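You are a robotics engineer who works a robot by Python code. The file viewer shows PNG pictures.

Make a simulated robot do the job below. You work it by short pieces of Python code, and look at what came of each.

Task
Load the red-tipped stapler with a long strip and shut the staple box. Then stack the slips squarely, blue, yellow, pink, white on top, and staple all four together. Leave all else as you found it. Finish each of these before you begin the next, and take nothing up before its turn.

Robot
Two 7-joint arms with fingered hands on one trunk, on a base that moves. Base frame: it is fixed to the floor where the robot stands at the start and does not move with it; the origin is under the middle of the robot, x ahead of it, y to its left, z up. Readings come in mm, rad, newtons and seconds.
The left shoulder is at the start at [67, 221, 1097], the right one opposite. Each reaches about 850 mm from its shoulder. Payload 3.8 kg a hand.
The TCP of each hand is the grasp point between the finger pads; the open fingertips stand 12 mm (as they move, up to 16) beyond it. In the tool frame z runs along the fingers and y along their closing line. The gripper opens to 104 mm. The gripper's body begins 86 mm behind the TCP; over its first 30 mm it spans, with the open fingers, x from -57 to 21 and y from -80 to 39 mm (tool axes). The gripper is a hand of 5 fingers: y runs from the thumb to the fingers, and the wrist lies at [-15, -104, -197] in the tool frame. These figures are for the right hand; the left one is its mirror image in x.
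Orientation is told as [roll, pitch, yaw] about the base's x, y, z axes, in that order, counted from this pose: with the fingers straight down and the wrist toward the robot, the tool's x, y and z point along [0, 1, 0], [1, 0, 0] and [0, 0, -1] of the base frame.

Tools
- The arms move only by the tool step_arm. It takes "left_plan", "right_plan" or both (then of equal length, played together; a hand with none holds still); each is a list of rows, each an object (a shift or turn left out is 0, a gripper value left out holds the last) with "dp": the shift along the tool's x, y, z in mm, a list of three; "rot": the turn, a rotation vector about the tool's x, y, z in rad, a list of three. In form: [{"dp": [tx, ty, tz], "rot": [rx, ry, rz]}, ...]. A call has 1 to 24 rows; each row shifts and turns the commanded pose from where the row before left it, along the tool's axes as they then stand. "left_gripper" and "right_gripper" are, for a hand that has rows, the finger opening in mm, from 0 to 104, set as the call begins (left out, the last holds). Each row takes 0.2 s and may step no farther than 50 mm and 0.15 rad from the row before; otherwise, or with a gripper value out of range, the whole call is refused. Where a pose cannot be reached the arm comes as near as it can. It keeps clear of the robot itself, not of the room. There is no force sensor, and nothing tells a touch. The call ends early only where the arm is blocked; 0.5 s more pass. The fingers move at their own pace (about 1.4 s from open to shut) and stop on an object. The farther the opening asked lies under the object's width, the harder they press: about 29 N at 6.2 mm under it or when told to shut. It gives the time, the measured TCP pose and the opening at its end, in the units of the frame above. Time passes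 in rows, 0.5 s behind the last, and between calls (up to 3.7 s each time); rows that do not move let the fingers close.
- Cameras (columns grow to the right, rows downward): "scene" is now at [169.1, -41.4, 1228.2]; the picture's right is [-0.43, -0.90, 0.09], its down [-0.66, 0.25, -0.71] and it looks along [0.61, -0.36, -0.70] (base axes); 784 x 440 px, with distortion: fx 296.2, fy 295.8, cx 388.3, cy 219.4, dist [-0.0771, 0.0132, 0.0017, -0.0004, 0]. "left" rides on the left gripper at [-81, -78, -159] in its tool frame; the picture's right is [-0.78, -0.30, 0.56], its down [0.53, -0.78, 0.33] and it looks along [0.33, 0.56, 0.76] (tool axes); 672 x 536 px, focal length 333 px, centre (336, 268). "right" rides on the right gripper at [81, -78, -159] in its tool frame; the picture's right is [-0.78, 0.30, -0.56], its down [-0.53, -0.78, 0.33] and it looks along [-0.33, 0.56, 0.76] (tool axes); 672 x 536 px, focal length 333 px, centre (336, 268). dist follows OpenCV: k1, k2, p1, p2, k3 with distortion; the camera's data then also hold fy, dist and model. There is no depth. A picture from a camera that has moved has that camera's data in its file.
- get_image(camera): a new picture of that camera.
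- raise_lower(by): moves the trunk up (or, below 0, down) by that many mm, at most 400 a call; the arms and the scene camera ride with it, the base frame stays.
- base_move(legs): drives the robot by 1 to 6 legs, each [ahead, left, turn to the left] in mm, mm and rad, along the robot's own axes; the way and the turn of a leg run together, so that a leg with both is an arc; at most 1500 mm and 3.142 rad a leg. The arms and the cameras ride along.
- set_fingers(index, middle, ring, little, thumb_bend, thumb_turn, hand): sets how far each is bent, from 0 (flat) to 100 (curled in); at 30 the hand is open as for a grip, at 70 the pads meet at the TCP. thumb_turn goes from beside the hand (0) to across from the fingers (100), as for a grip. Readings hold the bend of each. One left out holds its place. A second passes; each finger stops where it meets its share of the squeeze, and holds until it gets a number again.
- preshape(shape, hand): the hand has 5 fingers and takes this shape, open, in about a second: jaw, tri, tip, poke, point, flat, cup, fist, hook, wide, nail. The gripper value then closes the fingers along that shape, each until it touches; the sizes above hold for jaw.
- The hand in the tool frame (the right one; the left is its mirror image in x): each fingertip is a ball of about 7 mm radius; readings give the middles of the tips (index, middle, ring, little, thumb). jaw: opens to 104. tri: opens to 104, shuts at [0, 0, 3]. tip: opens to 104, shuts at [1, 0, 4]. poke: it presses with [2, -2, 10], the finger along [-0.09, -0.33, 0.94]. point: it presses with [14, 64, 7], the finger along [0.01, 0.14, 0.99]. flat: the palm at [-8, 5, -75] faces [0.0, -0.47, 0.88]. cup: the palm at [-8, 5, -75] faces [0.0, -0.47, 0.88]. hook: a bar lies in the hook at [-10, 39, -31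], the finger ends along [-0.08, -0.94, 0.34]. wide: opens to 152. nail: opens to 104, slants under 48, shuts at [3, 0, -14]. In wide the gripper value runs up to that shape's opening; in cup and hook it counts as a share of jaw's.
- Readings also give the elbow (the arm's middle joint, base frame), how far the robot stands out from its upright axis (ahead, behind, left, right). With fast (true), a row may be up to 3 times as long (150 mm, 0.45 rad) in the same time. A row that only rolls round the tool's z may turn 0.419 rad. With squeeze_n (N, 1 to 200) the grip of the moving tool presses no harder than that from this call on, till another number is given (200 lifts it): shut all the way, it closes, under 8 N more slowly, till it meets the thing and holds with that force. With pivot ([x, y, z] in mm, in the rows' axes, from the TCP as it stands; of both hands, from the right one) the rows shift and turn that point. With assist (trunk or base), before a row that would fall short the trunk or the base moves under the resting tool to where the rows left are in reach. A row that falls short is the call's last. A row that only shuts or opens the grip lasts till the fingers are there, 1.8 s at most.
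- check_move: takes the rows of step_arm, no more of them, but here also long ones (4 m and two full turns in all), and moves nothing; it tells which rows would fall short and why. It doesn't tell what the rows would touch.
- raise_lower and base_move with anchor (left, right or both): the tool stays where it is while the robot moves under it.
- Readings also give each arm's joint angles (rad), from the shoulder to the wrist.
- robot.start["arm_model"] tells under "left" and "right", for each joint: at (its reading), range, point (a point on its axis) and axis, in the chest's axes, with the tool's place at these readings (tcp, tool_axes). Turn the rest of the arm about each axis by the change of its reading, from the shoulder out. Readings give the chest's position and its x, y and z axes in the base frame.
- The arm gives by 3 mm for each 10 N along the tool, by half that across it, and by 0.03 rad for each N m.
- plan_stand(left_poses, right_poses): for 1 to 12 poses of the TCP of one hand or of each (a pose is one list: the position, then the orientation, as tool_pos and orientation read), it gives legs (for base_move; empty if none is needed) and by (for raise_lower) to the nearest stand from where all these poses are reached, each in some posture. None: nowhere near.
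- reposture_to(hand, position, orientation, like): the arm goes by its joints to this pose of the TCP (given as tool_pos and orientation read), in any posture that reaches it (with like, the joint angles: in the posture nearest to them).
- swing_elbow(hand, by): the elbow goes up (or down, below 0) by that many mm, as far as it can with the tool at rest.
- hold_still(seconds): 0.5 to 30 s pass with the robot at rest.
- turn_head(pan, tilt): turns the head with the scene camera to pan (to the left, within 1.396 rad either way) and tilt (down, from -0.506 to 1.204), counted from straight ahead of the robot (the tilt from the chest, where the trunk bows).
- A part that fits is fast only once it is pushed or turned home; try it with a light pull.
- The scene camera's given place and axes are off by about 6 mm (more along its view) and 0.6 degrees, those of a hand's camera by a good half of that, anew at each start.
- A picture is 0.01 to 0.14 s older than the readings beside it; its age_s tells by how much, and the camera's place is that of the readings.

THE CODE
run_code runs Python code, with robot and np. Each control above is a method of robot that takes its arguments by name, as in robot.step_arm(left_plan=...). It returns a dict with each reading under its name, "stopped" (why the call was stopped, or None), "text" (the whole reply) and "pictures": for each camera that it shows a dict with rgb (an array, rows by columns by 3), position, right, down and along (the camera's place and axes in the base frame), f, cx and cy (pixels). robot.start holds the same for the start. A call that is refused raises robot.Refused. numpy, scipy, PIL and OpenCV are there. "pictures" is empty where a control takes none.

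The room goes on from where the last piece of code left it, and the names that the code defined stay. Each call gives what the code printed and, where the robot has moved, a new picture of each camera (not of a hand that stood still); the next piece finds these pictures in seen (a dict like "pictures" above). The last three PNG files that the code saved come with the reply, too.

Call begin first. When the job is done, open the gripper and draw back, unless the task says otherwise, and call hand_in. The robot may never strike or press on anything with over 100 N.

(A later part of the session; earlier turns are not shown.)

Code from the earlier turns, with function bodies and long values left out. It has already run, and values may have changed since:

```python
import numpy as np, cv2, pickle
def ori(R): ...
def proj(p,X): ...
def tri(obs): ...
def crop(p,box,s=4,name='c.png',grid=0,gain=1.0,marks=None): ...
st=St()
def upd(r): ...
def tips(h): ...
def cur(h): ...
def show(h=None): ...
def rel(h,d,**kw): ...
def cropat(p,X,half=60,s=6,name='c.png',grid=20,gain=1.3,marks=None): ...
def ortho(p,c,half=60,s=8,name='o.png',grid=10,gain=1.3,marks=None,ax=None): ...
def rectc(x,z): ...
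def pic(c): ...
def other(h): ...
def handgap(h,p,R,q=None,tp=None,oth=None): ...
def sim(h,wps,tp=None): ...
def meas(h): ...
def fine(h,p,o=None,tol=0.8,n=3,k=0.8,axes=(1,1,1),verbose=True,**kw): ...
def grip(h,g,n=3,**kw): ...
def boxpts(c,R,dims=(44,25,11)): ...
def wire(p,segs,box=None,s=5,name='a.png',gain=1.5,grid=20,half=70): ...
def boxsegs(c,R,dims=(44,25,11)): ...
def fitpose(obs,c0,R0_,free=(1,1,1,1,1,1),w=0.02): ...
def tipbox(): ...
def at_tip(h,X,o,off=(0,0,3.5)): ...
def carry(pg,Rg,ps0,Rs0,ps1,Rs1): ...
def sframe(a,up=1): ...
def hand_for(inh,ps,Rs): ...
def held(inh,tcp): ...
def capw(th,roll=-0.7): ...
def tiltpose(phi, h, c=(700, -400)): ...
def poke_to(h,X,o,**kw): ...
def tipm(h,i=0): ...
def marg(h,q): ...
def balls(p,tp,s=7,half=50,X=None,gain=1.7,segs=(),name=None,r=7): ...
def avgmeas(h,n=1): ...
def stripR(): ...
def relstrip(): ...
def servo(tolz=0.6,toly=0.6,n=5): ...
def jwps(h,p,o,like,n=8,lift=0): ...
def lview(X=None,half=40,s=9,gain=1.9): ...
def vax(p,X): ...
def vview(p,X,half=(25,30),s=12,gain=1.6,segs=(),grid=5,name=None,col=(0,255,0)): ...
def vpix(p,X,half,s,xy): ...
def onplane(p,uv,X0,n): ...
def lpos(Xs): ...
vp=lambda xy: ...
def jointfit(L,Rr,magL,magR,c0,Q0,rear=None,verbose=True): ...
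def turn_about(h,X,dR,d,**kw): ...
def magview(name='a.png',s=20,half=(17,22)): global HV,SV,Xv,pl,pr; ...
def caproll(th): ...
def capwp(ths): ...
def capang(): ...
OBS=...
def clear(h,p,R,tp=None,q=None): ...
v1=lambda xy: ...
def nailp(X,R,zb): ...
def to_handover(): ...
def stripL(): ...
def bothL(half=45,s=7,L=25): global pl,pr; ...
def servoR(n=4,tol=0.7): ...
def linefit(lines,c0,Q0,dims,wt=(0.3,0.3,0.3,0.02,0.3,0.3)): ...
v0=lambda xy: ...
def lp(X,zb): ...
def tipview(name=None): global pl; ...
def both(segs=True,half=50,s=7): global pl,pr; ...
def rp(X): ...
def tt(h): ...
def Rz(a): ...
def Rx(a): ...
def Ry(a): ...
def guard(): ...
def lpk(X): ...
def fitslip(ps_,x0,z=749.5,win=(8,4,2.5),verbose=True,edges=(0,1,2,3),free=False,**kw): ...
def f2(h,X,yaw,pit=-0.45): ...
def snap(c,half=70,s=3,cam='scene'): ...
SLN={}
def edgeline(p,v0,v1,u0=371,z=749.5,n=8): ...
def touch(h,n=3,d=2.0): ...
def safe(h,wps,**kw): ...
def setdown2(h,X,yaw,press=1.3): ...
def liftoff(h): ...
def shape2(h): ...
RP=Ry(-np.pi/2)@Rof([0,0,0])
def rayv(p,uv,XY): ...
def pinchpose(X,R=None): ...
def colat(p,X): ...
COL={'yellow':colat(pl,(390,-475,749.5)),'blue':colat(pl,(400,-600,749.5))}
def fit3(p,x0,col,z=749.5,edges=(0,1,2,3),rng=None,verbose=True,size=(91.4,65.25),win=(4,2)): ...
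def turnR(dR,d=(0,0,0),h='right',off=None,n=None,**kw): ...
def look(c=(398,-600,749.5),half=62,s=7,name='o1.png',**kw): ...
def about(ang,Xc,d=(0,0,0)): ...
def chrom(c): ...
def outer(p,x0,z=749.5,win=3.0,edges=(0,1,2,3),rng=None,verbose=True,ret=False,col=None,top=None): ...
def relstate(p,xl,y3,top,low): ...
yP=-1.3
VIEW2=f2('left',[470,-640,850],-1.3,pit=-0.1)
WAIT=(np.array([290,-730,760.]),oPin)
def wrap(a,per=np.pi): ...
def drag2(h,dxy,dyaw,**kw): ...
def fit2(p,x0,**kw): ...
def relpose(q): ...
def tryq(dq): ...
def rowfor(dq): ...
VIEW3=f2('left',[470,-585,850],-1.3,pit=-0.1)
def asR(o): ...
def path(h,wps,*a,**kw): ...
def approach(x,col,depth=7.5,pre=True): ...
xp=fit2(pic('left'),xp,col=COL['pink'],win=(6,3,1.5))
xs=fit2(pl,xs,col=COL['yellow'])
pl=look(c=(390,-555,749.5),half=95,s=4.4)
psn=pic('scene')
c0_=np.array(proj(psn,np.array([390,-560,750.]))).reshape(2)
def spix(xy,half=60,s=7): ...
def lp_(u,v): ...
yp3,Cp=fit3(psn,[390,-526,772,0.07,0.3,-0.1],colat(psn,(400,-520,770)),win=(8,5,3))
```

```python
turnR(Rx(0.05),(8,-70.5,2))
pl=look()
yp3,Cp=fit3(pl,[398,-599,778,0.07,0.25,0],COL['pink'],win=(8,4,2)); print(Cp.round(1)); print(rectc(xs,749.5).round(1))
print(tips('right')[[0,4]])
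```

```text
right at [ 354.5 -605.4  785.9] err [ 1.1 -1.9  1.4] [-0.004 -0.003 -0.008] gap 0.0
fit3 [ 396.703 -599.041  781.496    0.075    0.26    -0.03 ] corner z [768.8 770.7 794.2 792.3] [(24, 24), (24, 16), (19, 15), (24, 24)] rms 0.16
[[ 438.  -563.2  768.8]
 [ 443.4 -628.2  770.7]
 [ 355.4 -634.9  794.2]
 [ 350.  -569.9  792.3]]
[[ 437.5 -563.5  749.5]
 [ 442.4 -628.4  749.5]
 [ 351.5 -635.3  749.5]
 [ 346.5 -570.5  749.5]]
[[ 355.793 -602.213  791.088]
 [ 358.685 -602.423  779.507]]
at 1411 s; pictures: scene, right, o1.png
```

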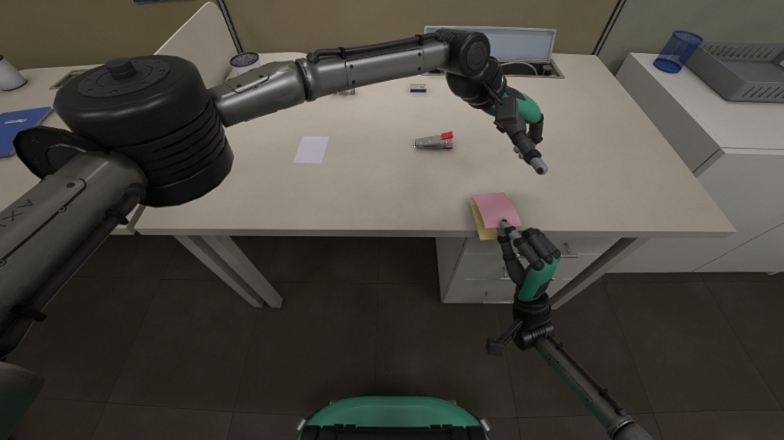

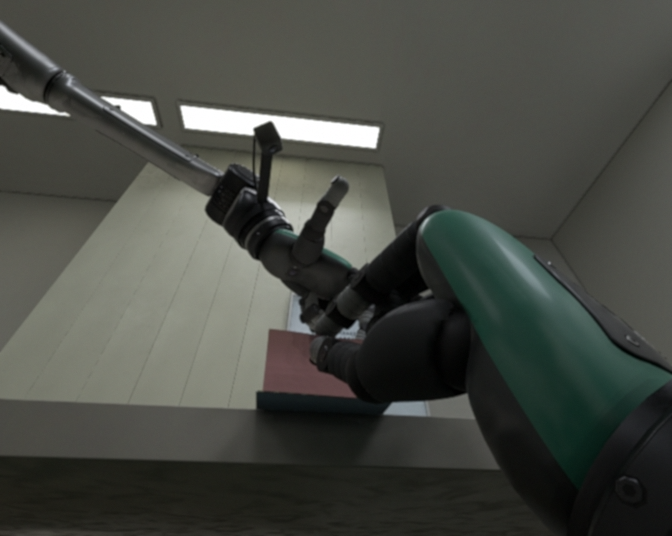

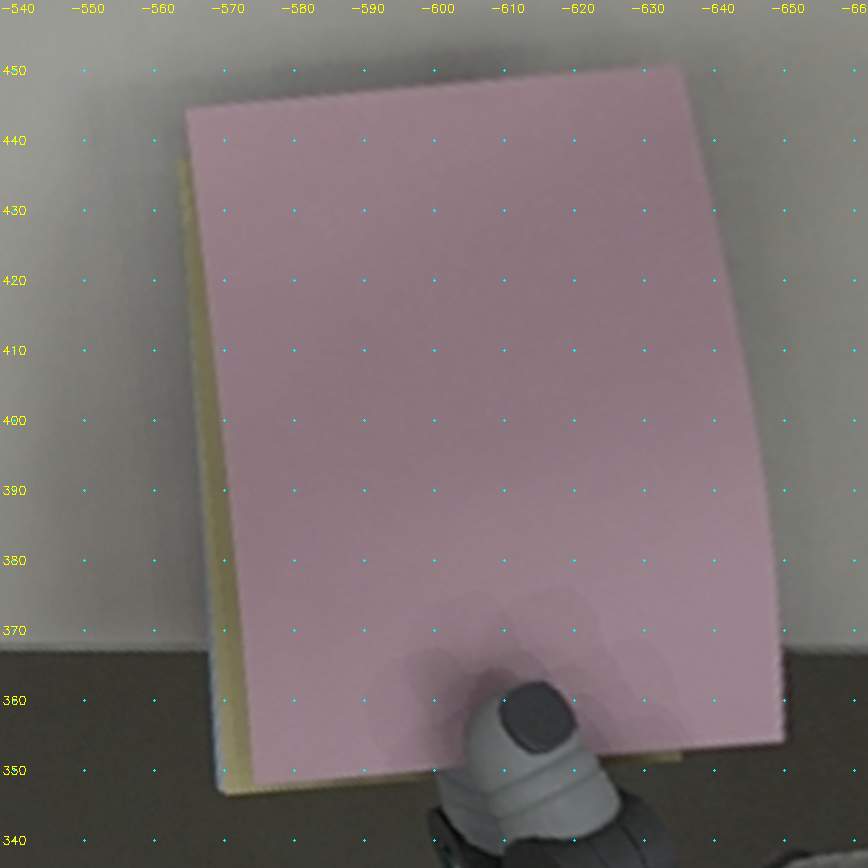

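```python
def Rpit(a,yaw): return Rz(yaw)@Ry(a)@Rz(-yaw)
def Rrol(a,yaw): return Rz(yaw)@Rx(a)@Rz(-yaw)
turnR(Rpit(0.14,xs[2])@Rrol(0.02,xs[2]),(0.5,0,-5))
pl=pic('left'); yp3,Cp=fit3(pl,[397,-599,772,0.07,0.35,0],COL['pink'],win=(6,3,2)); print(Cp.round(1))
turnR(Rpit(0.12,xs[2]),(0.3,0,-4))
pl=look(); yp3,Cp=fit3(pl,[396,-599,766,0.07,0.35,0],COL['pink'],win=(6,3,2)); print(Cp.round(1))
xs=outer(pl,xs,col=COL['yellow'],top=COL['pink']); print(rectc(xs,749.5).round(1))
print(tips('right')[[0,4]])
```

```text
right at [ 355.3 -605.7  778.9] err [ 1.4 -2.2 -1. ] [-0.003 -0.001 -0.004] gap 0.0
fit3 [ 395.795 -598.391  769.645    0.082    0.373   -0.037] corner z [751.9 754.1 787.4 785.2] [(24, 22), (24, 15), (18, 17), (24, 24)] rms 0.18
[[ 435.1 -562.5  751.9]
 [ 441.3 -627.4  754.1]
 [ 356.5 -634.3  787.4]
 [ 350.3 -569.4  785.2]]
right at [ 355.4 -603.2  776.5] err [1.  0.3 0.2] [-0.004 -0.002 -0.002] gap 0.0
fit3 [ 396.851 -597.575  765.938    0.081    0.321    0.002] corner z [751.6 751.5 780.3 780.4] [(24, 24), (24, 17), (18, 17), (24, 24)] rms 0.13
[[ 437.5 -561.6  751.6]
 [ 442.7 -626.6  751.5]
 [ 356.2 -633.6  780.3]
 [ 351.  -568.6  780.4]]
outer [ 394.588 -599.453    0.073] [(0, 0), (2, 1), (19, 18), (0, 0)]
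[[ 437.8 -563.6  749.5]
 [ 442.6 -628.6  749.5]
 [ 351.4 -635.3  749.5]
 [ 346.6 -570.3  749.5]]
[[ 357.964 -599.977  781.177]
 [ 357.76  -600.16   769.242]]
at 1413 s; pictures: scene, right, o1.png
```

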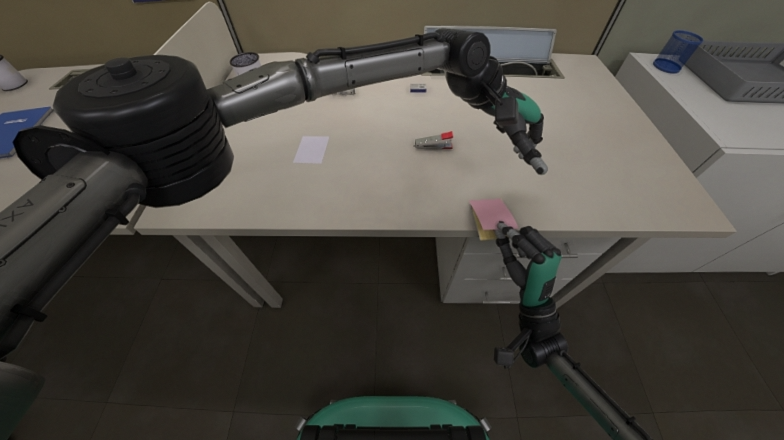

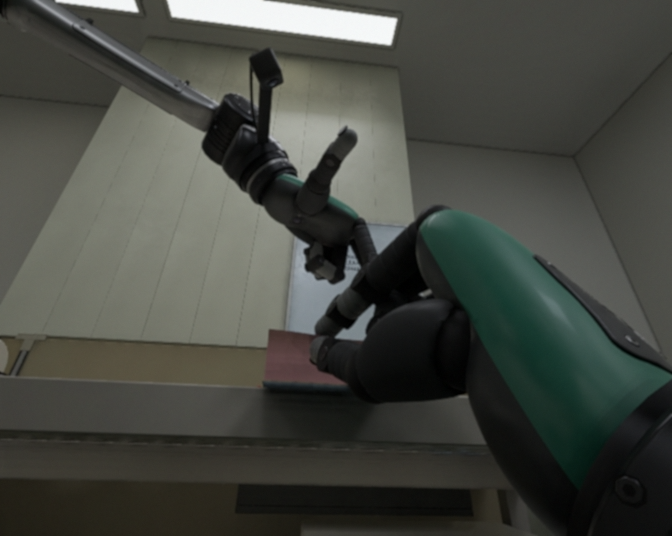

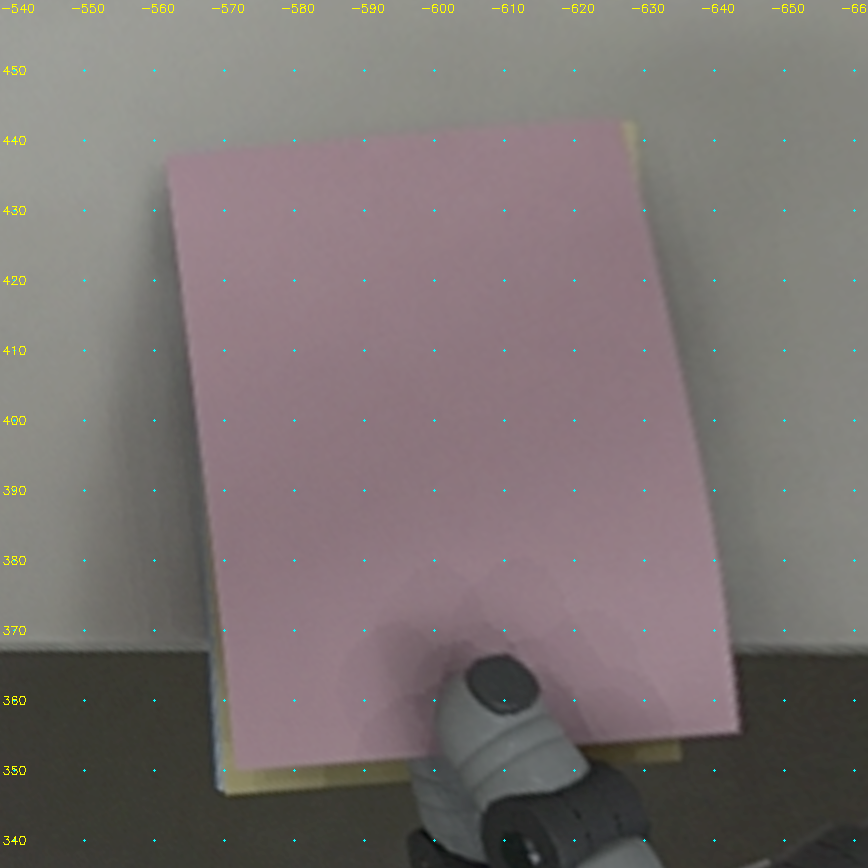

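```python
about(-0.005,cur('right')[0],(0,-1.5,0))
pl=pic('left'); xs,yp3,far,near=relstate(pl,xs,yp3,'pink','yellow')
turnR(Rpit(0.11,xs[2]),(-1.4-0.5*far[0],-0.5*near[1],-4))
pl=pic('left'); xs,yp3,far,near=relstate(pl,xs,yp3+[0,0,-3,0,-0.06,0],'pink','yellow')
turnR(Rpit(0.10,xs[2]),(-1.0-0.5*far[0],-0.5*near[1],-3.5))
pl=look(); xs,yp3,far,near=relstate(pl,xs,yp3+[0,0,-3,0,-0.06,0],'pink','yellow')
print(tips('right')[[0,4]])
```

```text
right at [ 355.7 -604.6  776.1] err [ 1.3  0.4 -0.2] [ 0.001 -0.002 -0.006] gap 0.0
outer [ 394.694 -599.501    0.08 ] [(0, 0), (0, 0), (17, 17), (20, 20)]
top [ 396.776 -599.803  765.347    0.074    0.315   -0.005] | far [-0.2 -0.7  1.7] near [ 4.3 -0.2 30. ] dyaw -0.006
right at [ 353.3 -605.3  772.5] err [ 0.1 -0.4 -0.2] [ 0.002 -0.001 -0.004] gap 0.0
outer [ 394.859 -599.537    0.079] [(0, 0), (0, 0), (15, 15), (11, 11)]
top [ 396.237 -599.687  761.486    0.072    0.245   -0.002] | far [-0.  -0.6  0.9] near [ 2.7  0.1 23.1] dyaw -0.007
right at [ 353.4 -604.7  768.6] err [ 1.1  0.2 -0.8] [ 0.    -0.003 -0.005] gap 0.0
outer: few points
top [ 395.484 -599.573  758.102    0.085    0.17     0.025] | far [-0.   0.2  0.9] near [ 1.3 -0.4 16.3] dyaw 0.006
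[[ 356.981 -601.464  772.595]
 [ 354.318 -601.782  760.962]]
at 1416 s; pictures: scene, right, o1.png
```

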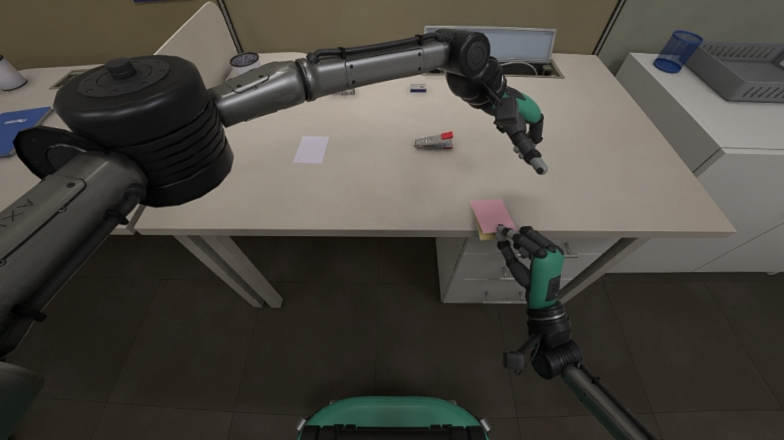

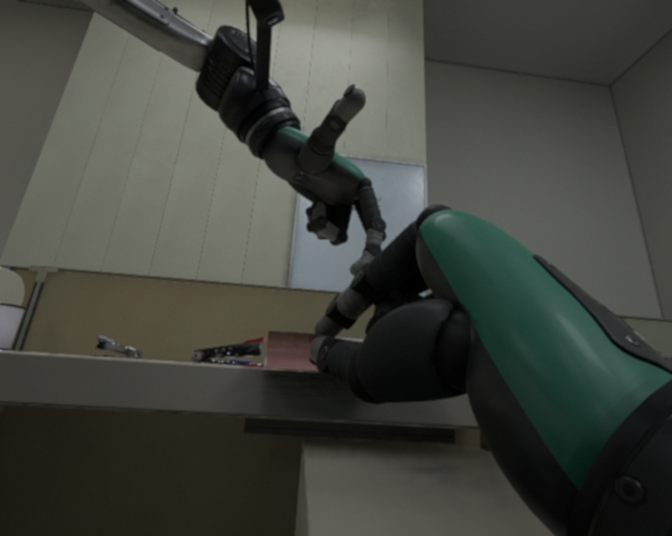

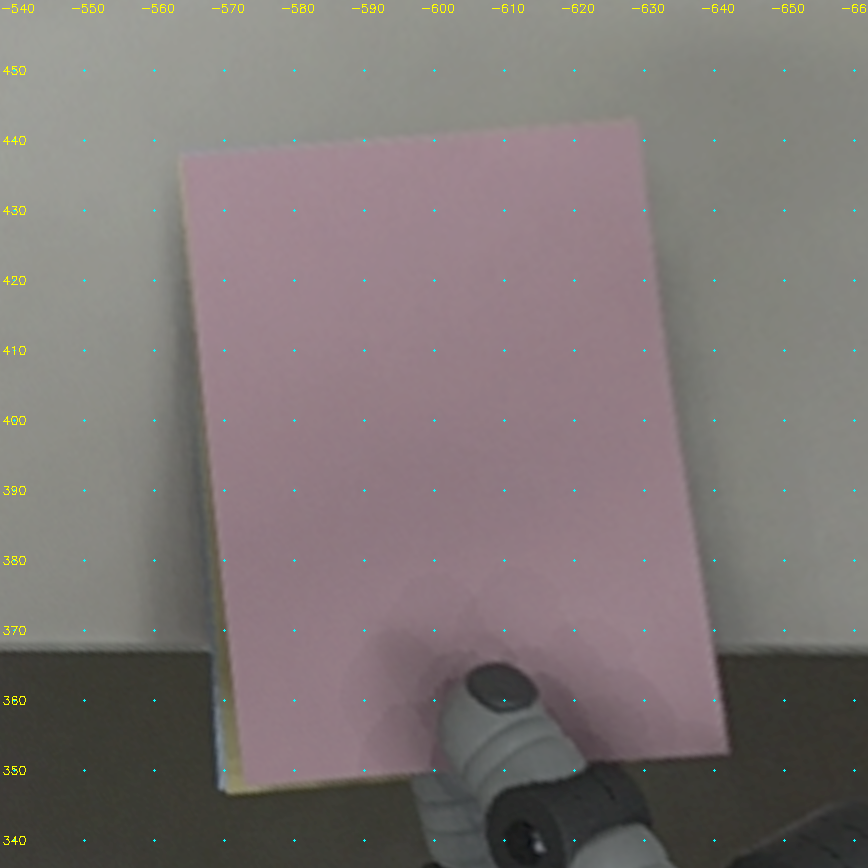

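```python
about(-0.005,cur('right')[0],(0,0.8,0))
pl=look(name='o2.png'); xs_,yp3,far,near=relstate(pl,xs,yp3,'pink','yellow')
def pin(Xpin):
    upd(robot.set_fingers(index=55,middle=55,hand='left'))
    safe('left',[f2('left',[Xpin[0]+15,Xpin[1],825],yP,pit=-0.3),f2('left',[Xpin[0],Xpin[1],790],yP)],minc=5)
    fine('left',*f2('left',[Xpin[0],Xpin[1],766],yP),tol=0.8,n=2)
    zb=tips('left')[:2,2].mean()
    rel('left',[0,0,-(zb-759.3)],step=2); print(tips('left')[:2].round(1).tolist())
    rel('left',[0,0,-2.2],step=1.1); print(tips('left')[:2].round(1).tolist())
    rel('left',[0,0,-1.6],step=0.8); print(tips('left')[:2].round(1).tolist(), st.r['left_bend'][:2])
if abs(far[1])<1 and abs(near[1])<1 and abs(far[0])<1:
    pin(np.array([420,-597.5])); pl=look()
```

```text
right at [ 353.9 -605.1  769. ] err [ 1.5 -1.  -0.4] [ 0.001 -0.002  0.   ] gap 0.0
outer: few points
top [ 395.673 -598.835  757.356    0.079    0.172    0.019] | far [0.2 0.6 0. ] near [ 1.5  0.6 15.7] dyaw 0.0
left at [ 412.5 -574.6  780.9] err [ 1.3 -1.3 -1.1] [ 0.001  0.011 -0.002] gap 127.9
left fine [ 411.1 -573.3  758.3] err [-0.1 -0.1  0.3] [ 0.002  0.014 -0.003] it 1 cmd [ 411.  -572.8  759.1]
left at [ 411.  -572.8  751.6] err [-0.1 -0.   0.1] [-0.     0.015 -0.001] gap 127.9
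[[412.0, -599.7, 760.4], [428.0, -593.7, 759.2]]
left at [ 412.7 -573.3  749.6] err [ 1.7 -0.5  0.3] [-0.002  0.01   0.001] gap 127.9
[[413.7, -600.2, 758.5], [430.1, -595.6, 758.6]]
left at [ 412.9 -573.4  749.5] err [ 1.9 -0.6  1.8] [-0.002  0.012 -0.   ] gap 127.9
[[413.9, -600.3, 758.4], [430.3, -595.7, 758.5]] [55.0, 55.0]
at 1423 s; pictures: scene, left, o2.png, o1.png
```

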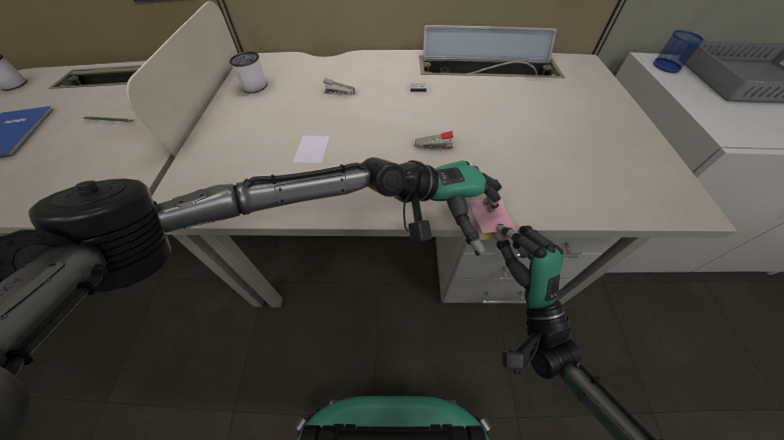

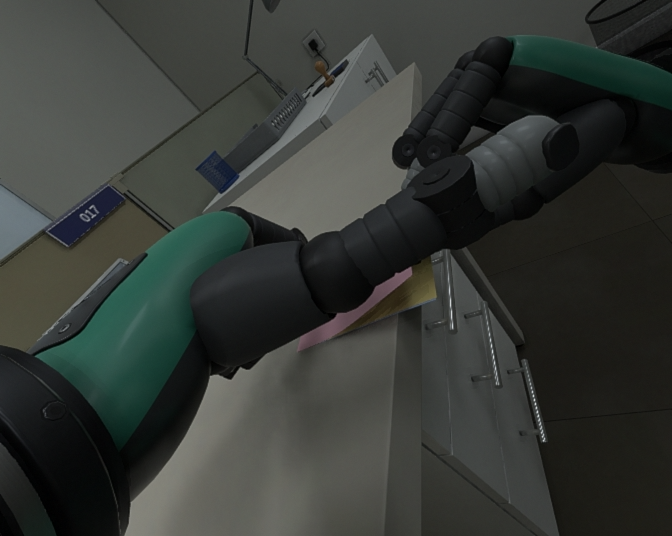

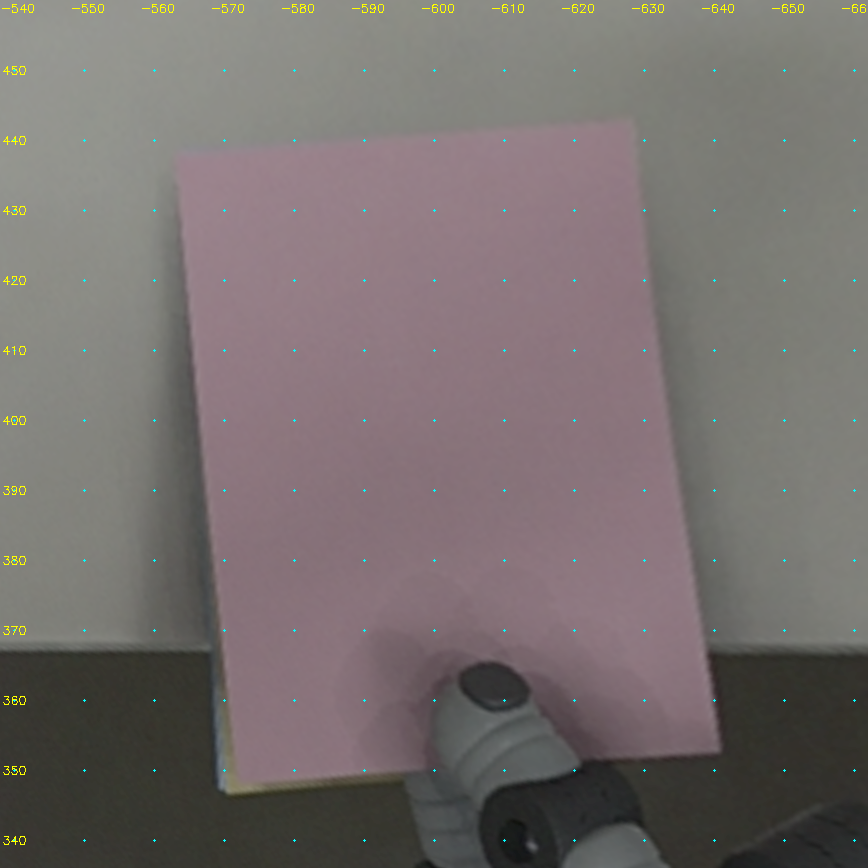

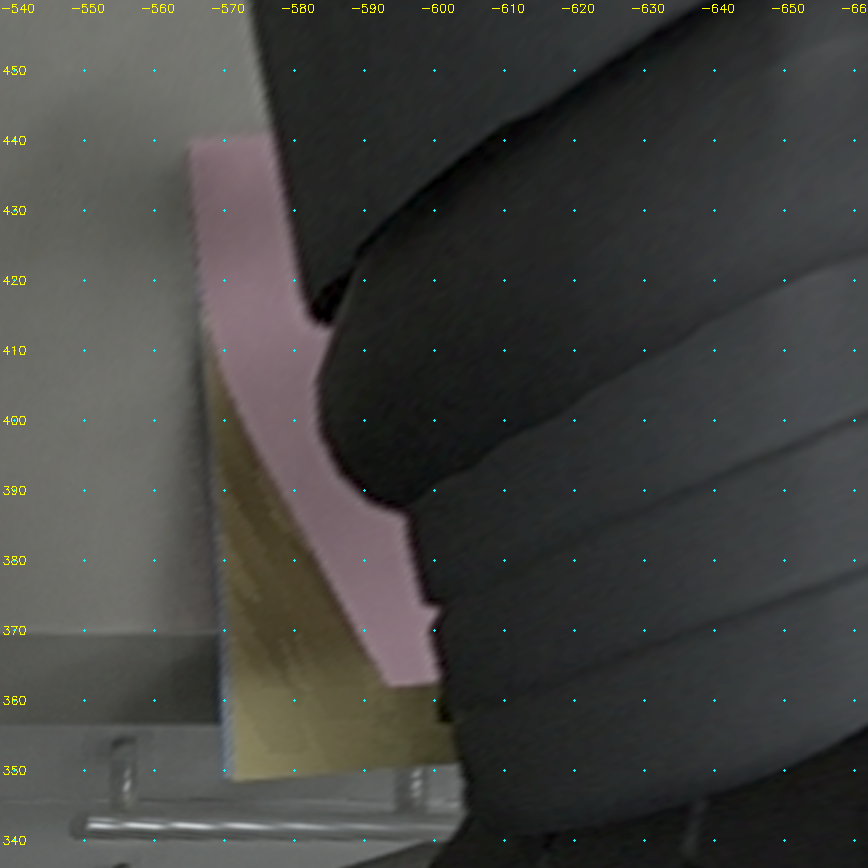

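```python
rel('left',[0,0,-0.7],step=0.7)
grip('right',6,n=3)
rel('right',[-24,-3,0],step=4)
liftoff('left'); rel('left',[0,0,30],step=15)
safe('left',[VIEW2]); pl=look(s=8,half=56,c=(396,-600,749.5))
xs=fit2(pl,xs,col=COL['pink'])
```

```text
left at [ 412.9 -573.5  749.3] err [ 1.9 -0.7  2.3] [-0.007  0.009 -0.002] gap 127.9
right gap 4.7 idx [0.9, 9.9, 4.1] thumb [-0.3, -11.1, 3.1] pos [ 353.7 -604.9  769. ]
right at [ 327.9 -608.1  769.3] err [-0.5 -1.  -0.1] [-0.    -0.003 -0.003] gap 4.7
left at [ 411.1 -572.6  763. ] err [ 0.1  0.2 -0.5] [ 0.003  0.013 -0.001] gap 127.9
left at [ 412.6 -572.3  793. ] err [ 1.6  0.5 -0.5] [ 0.001  0.012 -0.001] gap 127.9
left at [ 461.5 -616.2  849.4] err [ 0.6 -1.5 -1.9] [ 0.002  0.01  -0.003] gap 127.9
fit2 [ 394.708 -599.547    0.072] [(24, 24, -0.29), (24, 7, -0.93), (24, 24, -0.29), (24, 24, -0.07)]
at 1431 s; pictures: scene, right, left, o1.png
```

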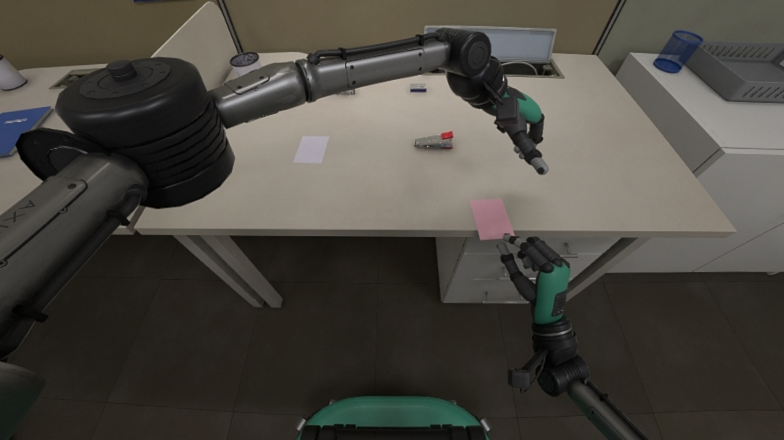

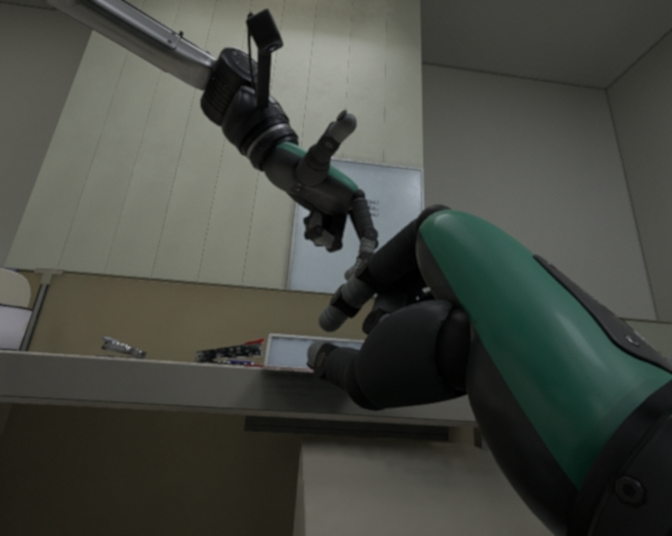

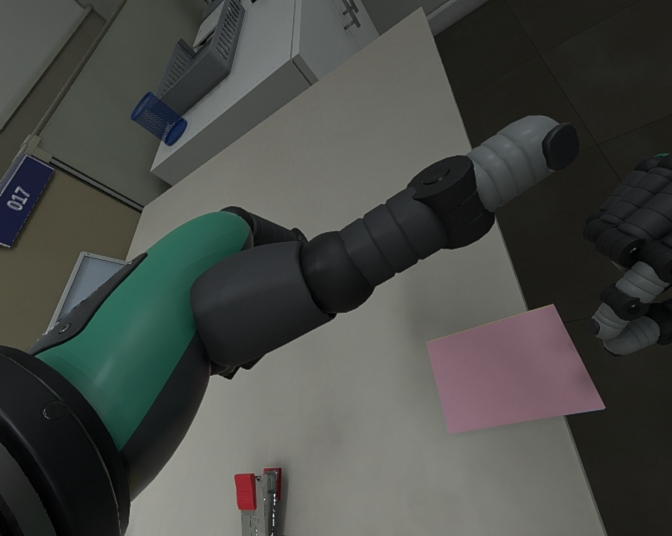

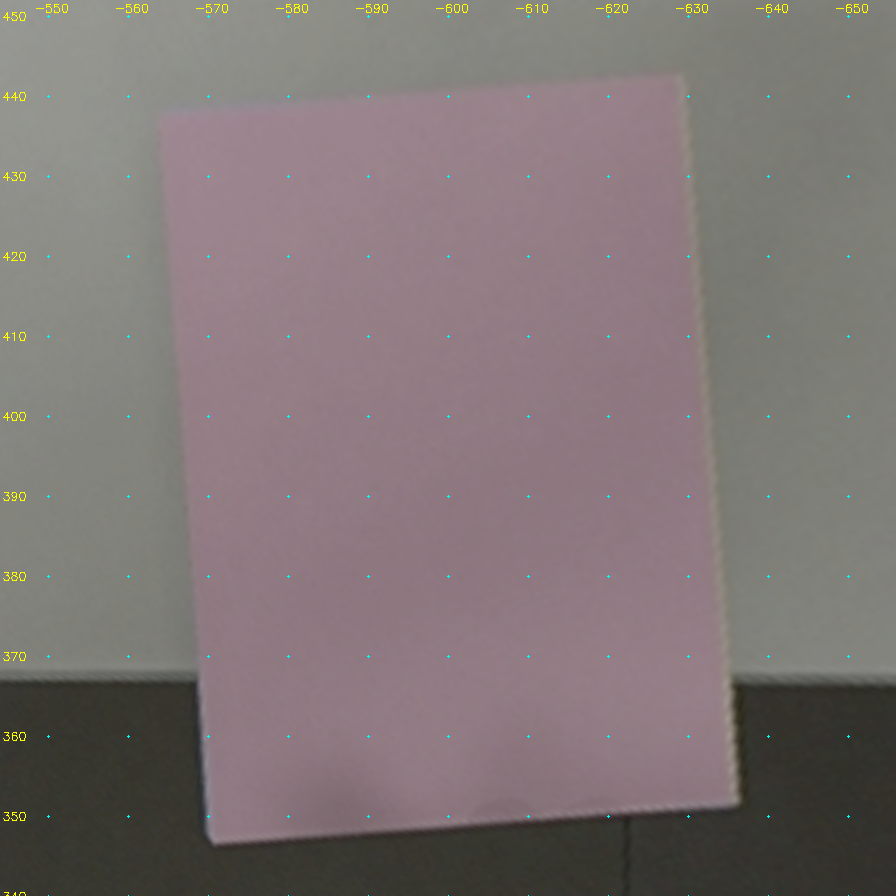

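```python
OBS.pop('pick',None)
safe('right',[(np.array([300,-620,765.]),ori(cur('right')[1])),WAIT],minc=5)
safe('left',[f2('left',[480,-430,870],-0.6,pit=-0.3),f2('left',[640,-190,850],-0.05)])
pl=pic('left'); COL['white']=colat(pl,(592,-225,749.5)); print(COL['white'], colat(pl,(520,-225,749.5)))
xw=fit2(pl,SLN['white'],col=COL['white'])
upd(robot.set_fingers(index=55,middle=55,hand='left'))
setdown2('left',[xw[0]+14,xw[1]],xw[2],press=2.4)
drag2('left',[-125,-45],0.06,step=10)
pl=pic('left'); ortho(pl,(460,-270,749.5),half=90,s=4,name='o1.png',grid=10); show()
```

```text
right at [ 289.2 -729.3  760.1] err [-0.8  0.7  0.1] [-0.002  0.005  0.002] gap 4.7
left at [ 617.6 -192.3  839.8] err [ 3.3 -1.6 -2.2] [-0.     0.011 -0.007] gap 127.9
[128.551 131.102 141.143] [nan nan nan]
fit2 [ 592.449 -225.05    -0.057] [(24, 24, -0.09), (24, 24, -0.1), (24, 24, -0.11), (24, 24, -0.1)]
left at [ 583.5 -225.8  772.4] err [ 2.8 -0.2  0.4] [ 0.001  0.009 -0.003] gap 127.9
left at [ 582.  -227.9  753.1] err [ 3.2 -1.9 -0.9] [0.003 0.01  0.001] gap 127.9
left at [ 579.8 -224.5  752.1] err [ 2.3  0.2 -1.9] [0.003 0.01  0.001] gap 127.9
left at [ 579.4 -226.3  749.7] err [ 1.9 -1.6  1.1] [ 0.003  0.006 -0.001] gap 127.9
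[[605.2, -234.1, 758.4], [605.7, -216.3, 757.9]] [55.0, 55.0]
left at [ 453.7 -272.4  748.4] err [ 1.1 -1.2 -0.2] [ 0.003  0.008 -0.008] gap 128.0
[[479.8, -278.8, 757.0], [482.0, -261.3, 757.1]] [55.0, 53.0]
left [ 453.7 -272.4  748.4] [ 0.003 -0.442 -0.006] gap 128.0 fingers q [ 1.29  0.92 -1.7   2.03 -0.12 -1.11  1.7 ] elb [141.  23. 996.]
right [ 289.4 -729.7  760.4] [-2.612 -1.569  3.015] gap 4.7 tip q [-0.34  0.7  -0.15  1.49  0.41  1.38  0.24] elb [-123. -820.  890.]
at 1443 s; pictures: scene, right, left, o1.png
```

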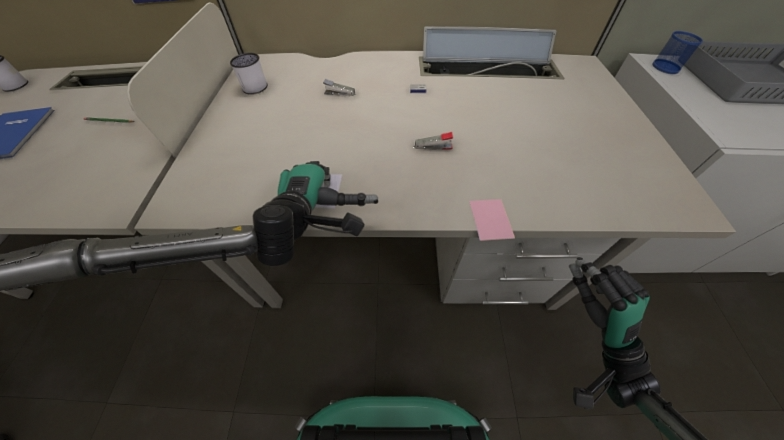

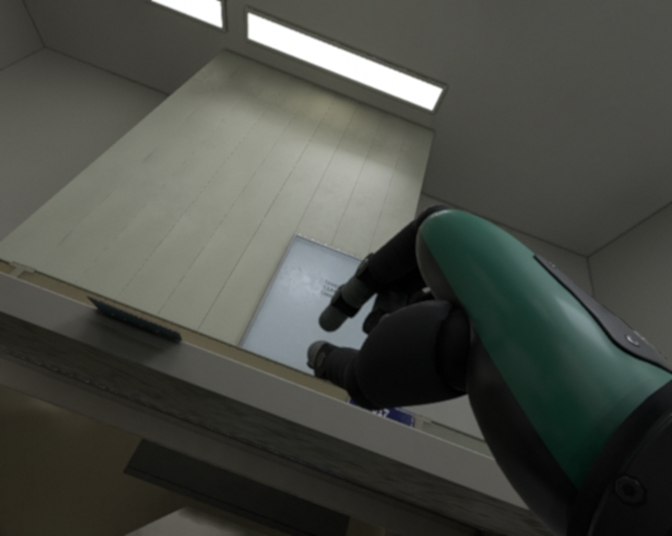

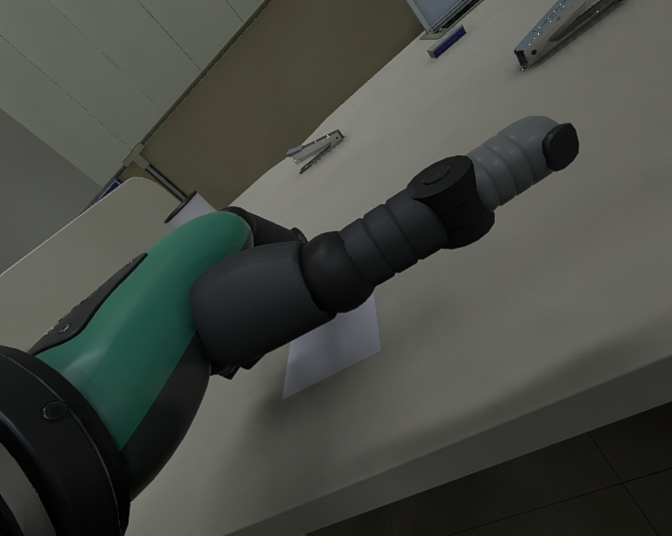

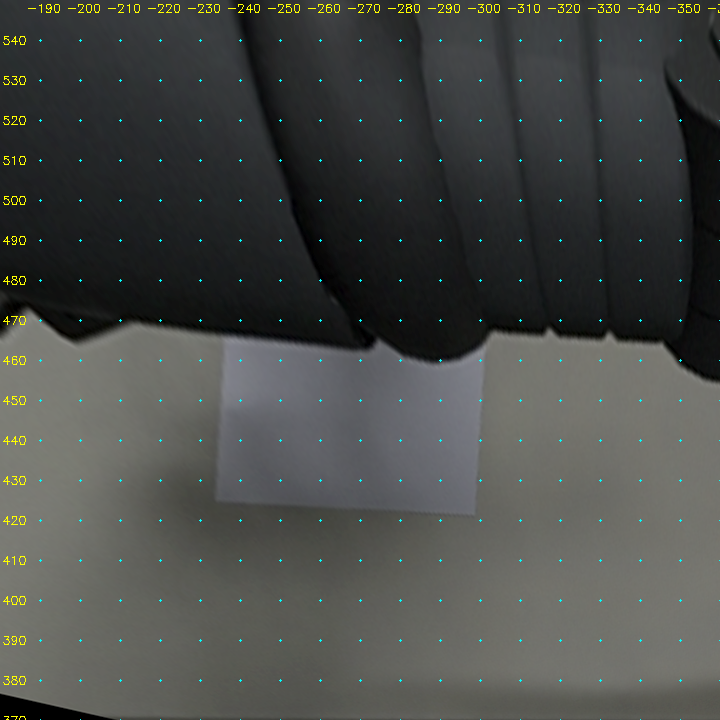

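```python
xw=fit2(pl,[468.6,-268.8,-0.055],col=COL['white'],win=(4,2))
drag2('left',[-10,-476-xw[1]],0.10-xw[2],step=12)
pl=pic('left'); xw=fit2(pl,[xw[0]-10,-476,0.08],col=COL['white'],win=(8,3,1.5))
drag2('left',[387-xw[0],-476-xw[1]],float(np.clip(0.10-xw[2],-0.1,0.1)),step=8)
liftoff('left'); rel('left',[40,0,60],step=20)
safe('left',[f2('left',[460,-540,850],-0.7,pit=-0.3),VIEW3])
pl=look(c=(390,-535,749.5),half=110,s=3.8)
xw=fit2(pl,[386,-476,0.1],col=COL['white'],win=(8,4,1.5)); xs=fit2(pl,xs,col=COL['pink'])
```

```text
fit2 [ 468.648 -268.677   -0.053] [(1, 0, -1.41), (11, 10, 0.0), (24, 24, 0.01), (11, 11, -0.0)]
left at [ 443.  -484.   748.7] err [-0.2 -1.5  0.1] [ 0.005  0.006 -0.005] gap 128.1
[[469.9, -486.3, 757.4], [469.3, -468.6, 757.5]] [54.0, 53.0]
fit2 [ 456.398 -479.15     0.109] [(2, 2, -0.15), (11, 10, 0.01), (24, 24, 0.0), (11, 11, -0.01)]
left at [ 373.7 -480.9  749.4] err [-0.  -1.8  0.8] [0.006 0.006 0.003] gap 128.0
[[400.5, -483.3, 758.1], [400.0, -465.6, 758.2]] [55.0, 53.0]
left at [ 376.1 -478.9  763.5] err [ 2.3  0.2 -1.6] [ 0.004  0.008 -0.001] gap 127.8
left at [ 414.9 -480.5  825.4] err [ 1.2 -1.4  0.3] [0.007 0.011 0.   ] gap 127.8
left at [ 462.5 -562.   849.8] err [ 1.6 -2.4 -1.5] [-0.001  0.007 -0.005] gap 127.8
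fit2 [ 383.054 -470.568    0.278] [(12, 12, -0.01), (24, 24, -0.01), (13, 13, 0.0), (0, 0, None)]
fit2 [ 395.08  -600.477    0.078] [(24, 24, -0.2), (24, 24, -0.16), (24, 24, -0.19), (24, 4, -0.64)]
at 1457 s; pictures: scene, left, o1.png
```

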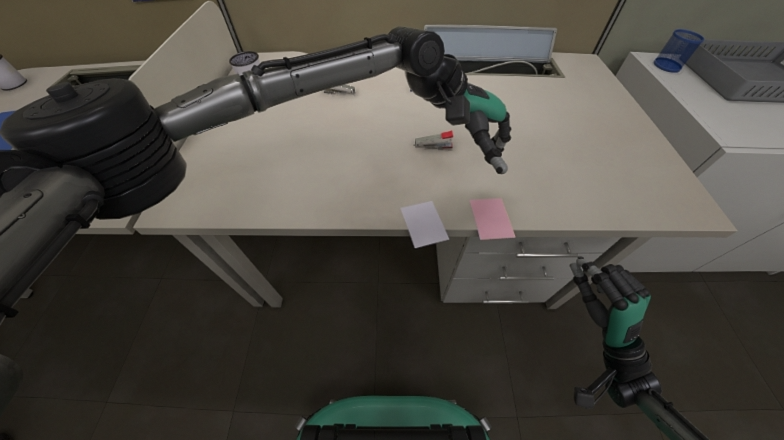

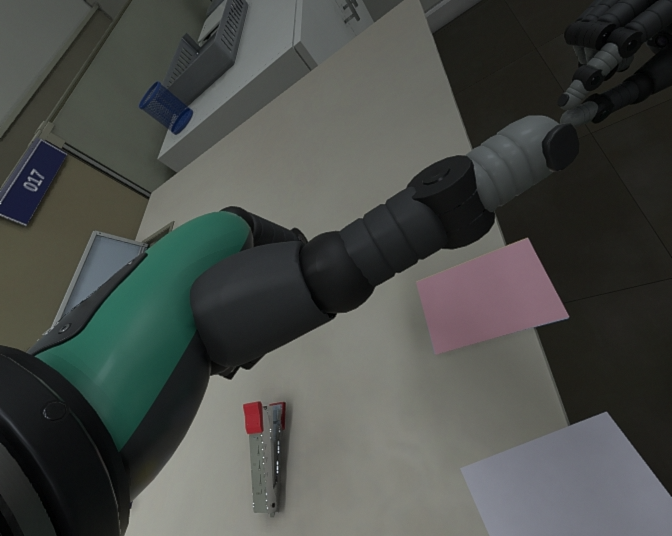

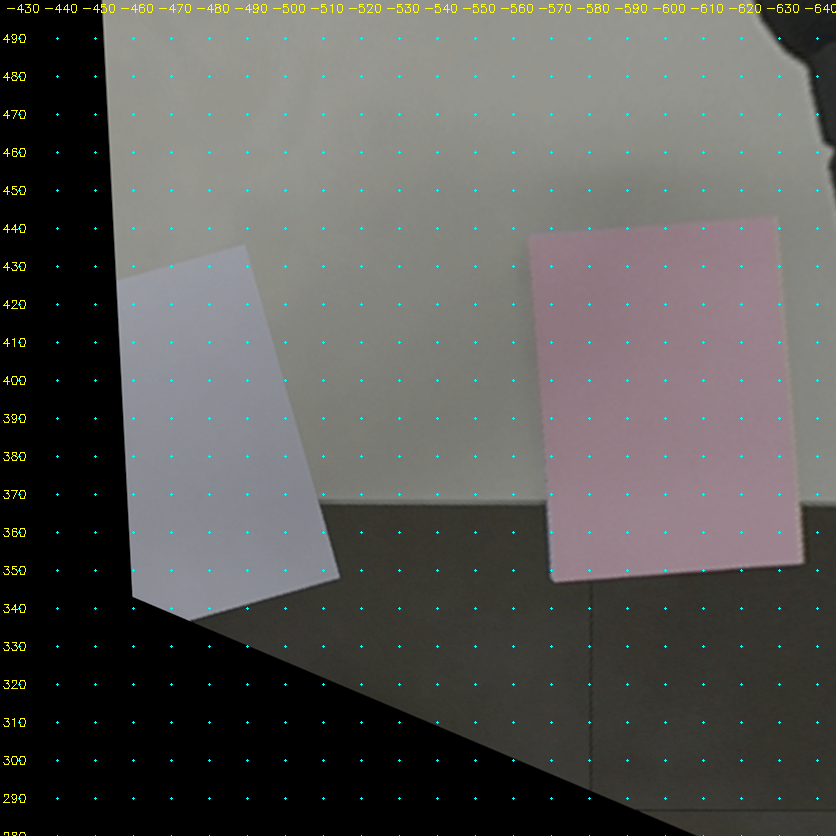

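```python
Rlev=Rz(0.15)@Rx(0.17)@Rz(0.40)@RP
xw,Xg=approach(xw,COL['white'],depth=8)
pl=look(c=(370,-495,749.5),half=60,s=7); pr=pic('right')
crop(pr,(260,280,400,420),s=5,name='c.png',grid=0,gain=2.5)
```

```text
right gap 17.4 idx [-0.3, 17.5, 3.5] thumb [-0.8, -18.3, 2.7] pos [ 289.5 -729.8  760.3]
right at [ 312.7 -490.   750.6] err [-0.3  0.9 -0.6] [-0.    -0.001 -0.003] gap 17.4
fit2 [ 382.231 -470.282    0.277] [(13, 13, -0.09), (24, 24, 0.0), (14, 14, -0.1), (0, 0, None)]
right at [ 335.4 -485.9  751.2] err [2.5 0.1 0.7] [-0.    -0.    -0.004] gap 17.4
fit2 [ 382.316 -470.253    0.277] [(13, 13, -0.08), (24, 24, 0.0), (13, 10, -0.11), (0, 0, None)]
right at [ 342.9 -486.2  750.5] err [ 0.1 -1.7 -0. ] [-0.001 -0.    -0.006] gap 17.4
fit2 [ 382.332 -470.257    0.276] [(13, 13, -0.06), (24, 24, -0.0), (14, 9, -0.04), (0, 0, None)]
[ 346.894 -480.877  748.6  ] [ 345.802 -485.059  750.223]
at 1464 s; pictures: scene, right, o1.png, c.png
```

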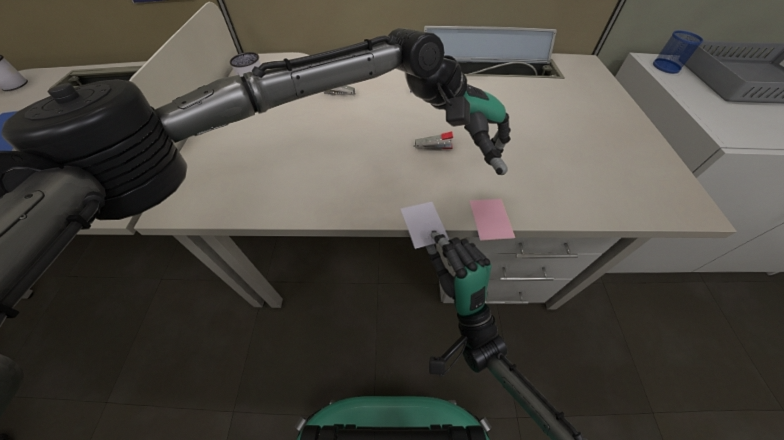

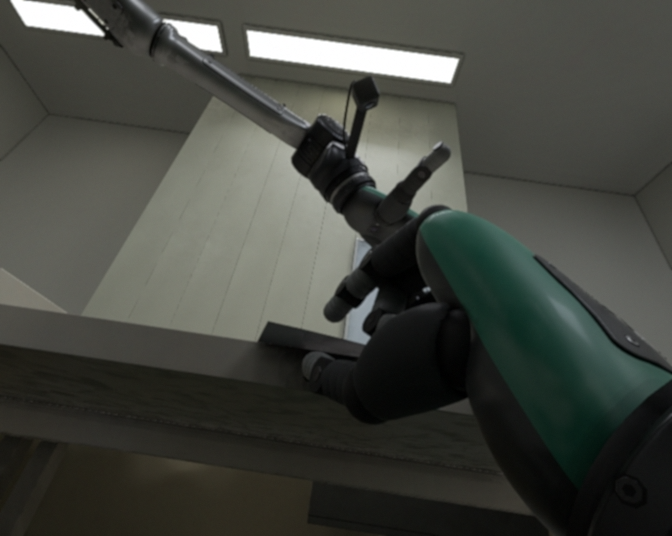

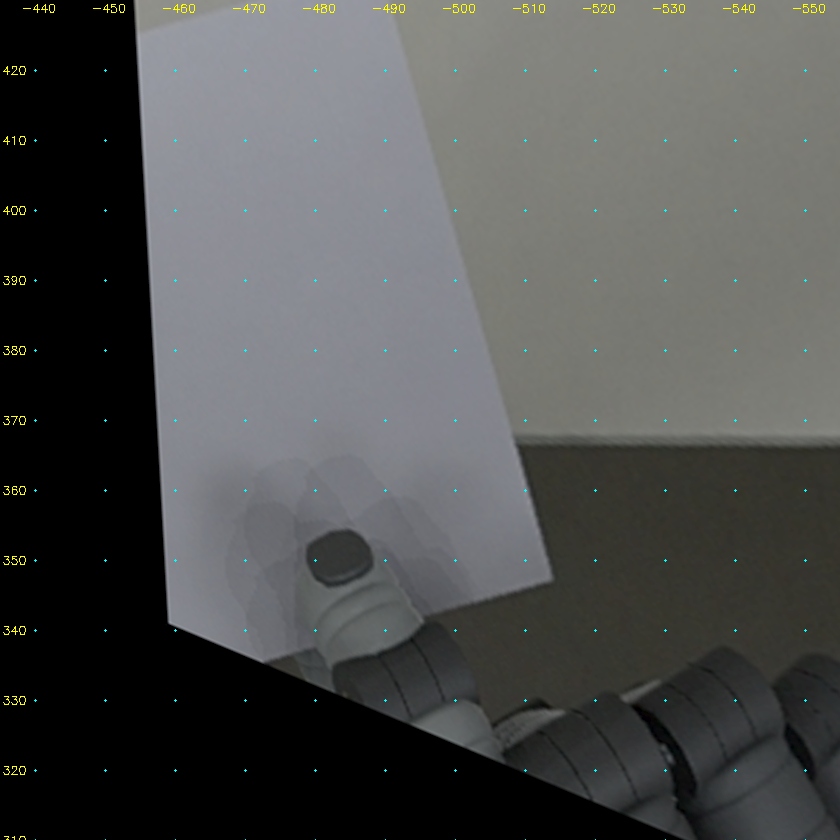

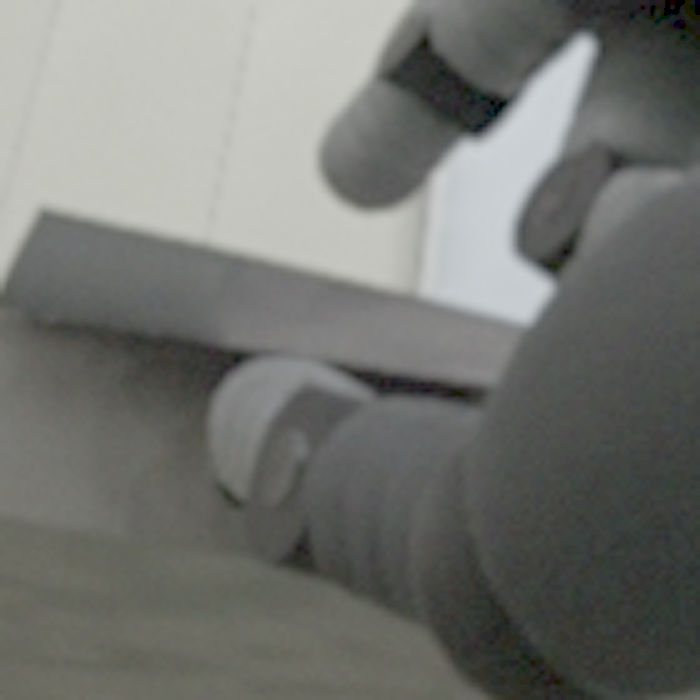

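```python
rel('right',[1.0,4.0,-1.3],step=2); print(tips('right')[[0,4]].mean(0))
grip('right',8,n=3,squeeze_n=3); xw=fit2(pic('left'),xw,col=COL['white'])
grip('right',0,n=4,squeeze_n=3); xw=fit2(pic('left'),xw,col=COL['white'],win=(6,3,1.5))
print(tips('right')[[0,4]])
turnR(np.eye(3),(0,-10,6))
turnR(Rpit(-0.2,xw[2])@Rrol(0.08,xw[2]),(0,-8,29))
turnR(Rz(float(np.clip(xs[2]-xw[2]+0.02,-0.3,0.3))),(2,-12,0))
pl=look(c=(390,-535,749.5),half=100,s=4.2); psn=pic('scene')
yw3,Cw=fit3(pl,[390,-509,778,0.08,0.25,0],COL['white'],win=(10,5,2)); print(Cw.round(1))
print(tips('right')[[0,4]])
```

```text
right at [ 344.1 -480.5  749.5] err [ 0.2 -0.   0.3] [-0.002 -0.001 -0.005] gap 17.4
[ 346.98  -479.355  749.224]
right gap 6.2 idx [1.1, 11.3, 3.9] thumb [0.2, -12.1, 3.3] pos [ 344.  -480.6  749.4]
fit2 [ 382.306 -470.269    0.277] [(13, 13, -0.09), (24, 24, 0.01), (13, 10, -0.11), (0, 0, None)]
right gap 0.0 idx [1.3, 5.9, 5.3] thumb [0.0, -6.2, 3.2] pos [ 344.1 -480.6  749. ]
fit2 [ 382.263 -470.102    0.278] [(12, 12, -0.0), (24, 24, 0.01), (13, 10, -0.0), (0, 0, None)]
[[ 348.16  -477.742  755.36 ]
 [ 346.738 -477.914  743.094]]
right at [ 344.1 -492.2  754.8] err [ 0.3 -1.6 -0.4] [-0.     0.    -0.005] gap 0.0
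right at [ 345.2 -498.2  782.7] err [ 1.5  0.5 -0.7] [ 0.001  0.002 -0.003] gap 0.0
right at [ 346.4 -510.4  782.7] err [ 1.1 -0.3 -0.7] [ 0.001  0.004 -0.006] gap 0.0
fit3 [ 384.91  -506.802  782.351    0.109    0.23     0.067] corner z [774.1 769.8 790.6 794.9] [(24, 24), (24, 17), (21, 16), (24, 24)] rms 0.12
[[ 426.1 -469.6  774.1]
 [ 432.2 -534.4  769.8]
 [ 343.7 -544.   790.6]
 [ 337.6 -479.2  794.9]]
[[ 349.575 -508.96   789.957]
 [ 350.459 -507.632  777.711]]
at 1473 s; pictures: scene, right, o1.png
```

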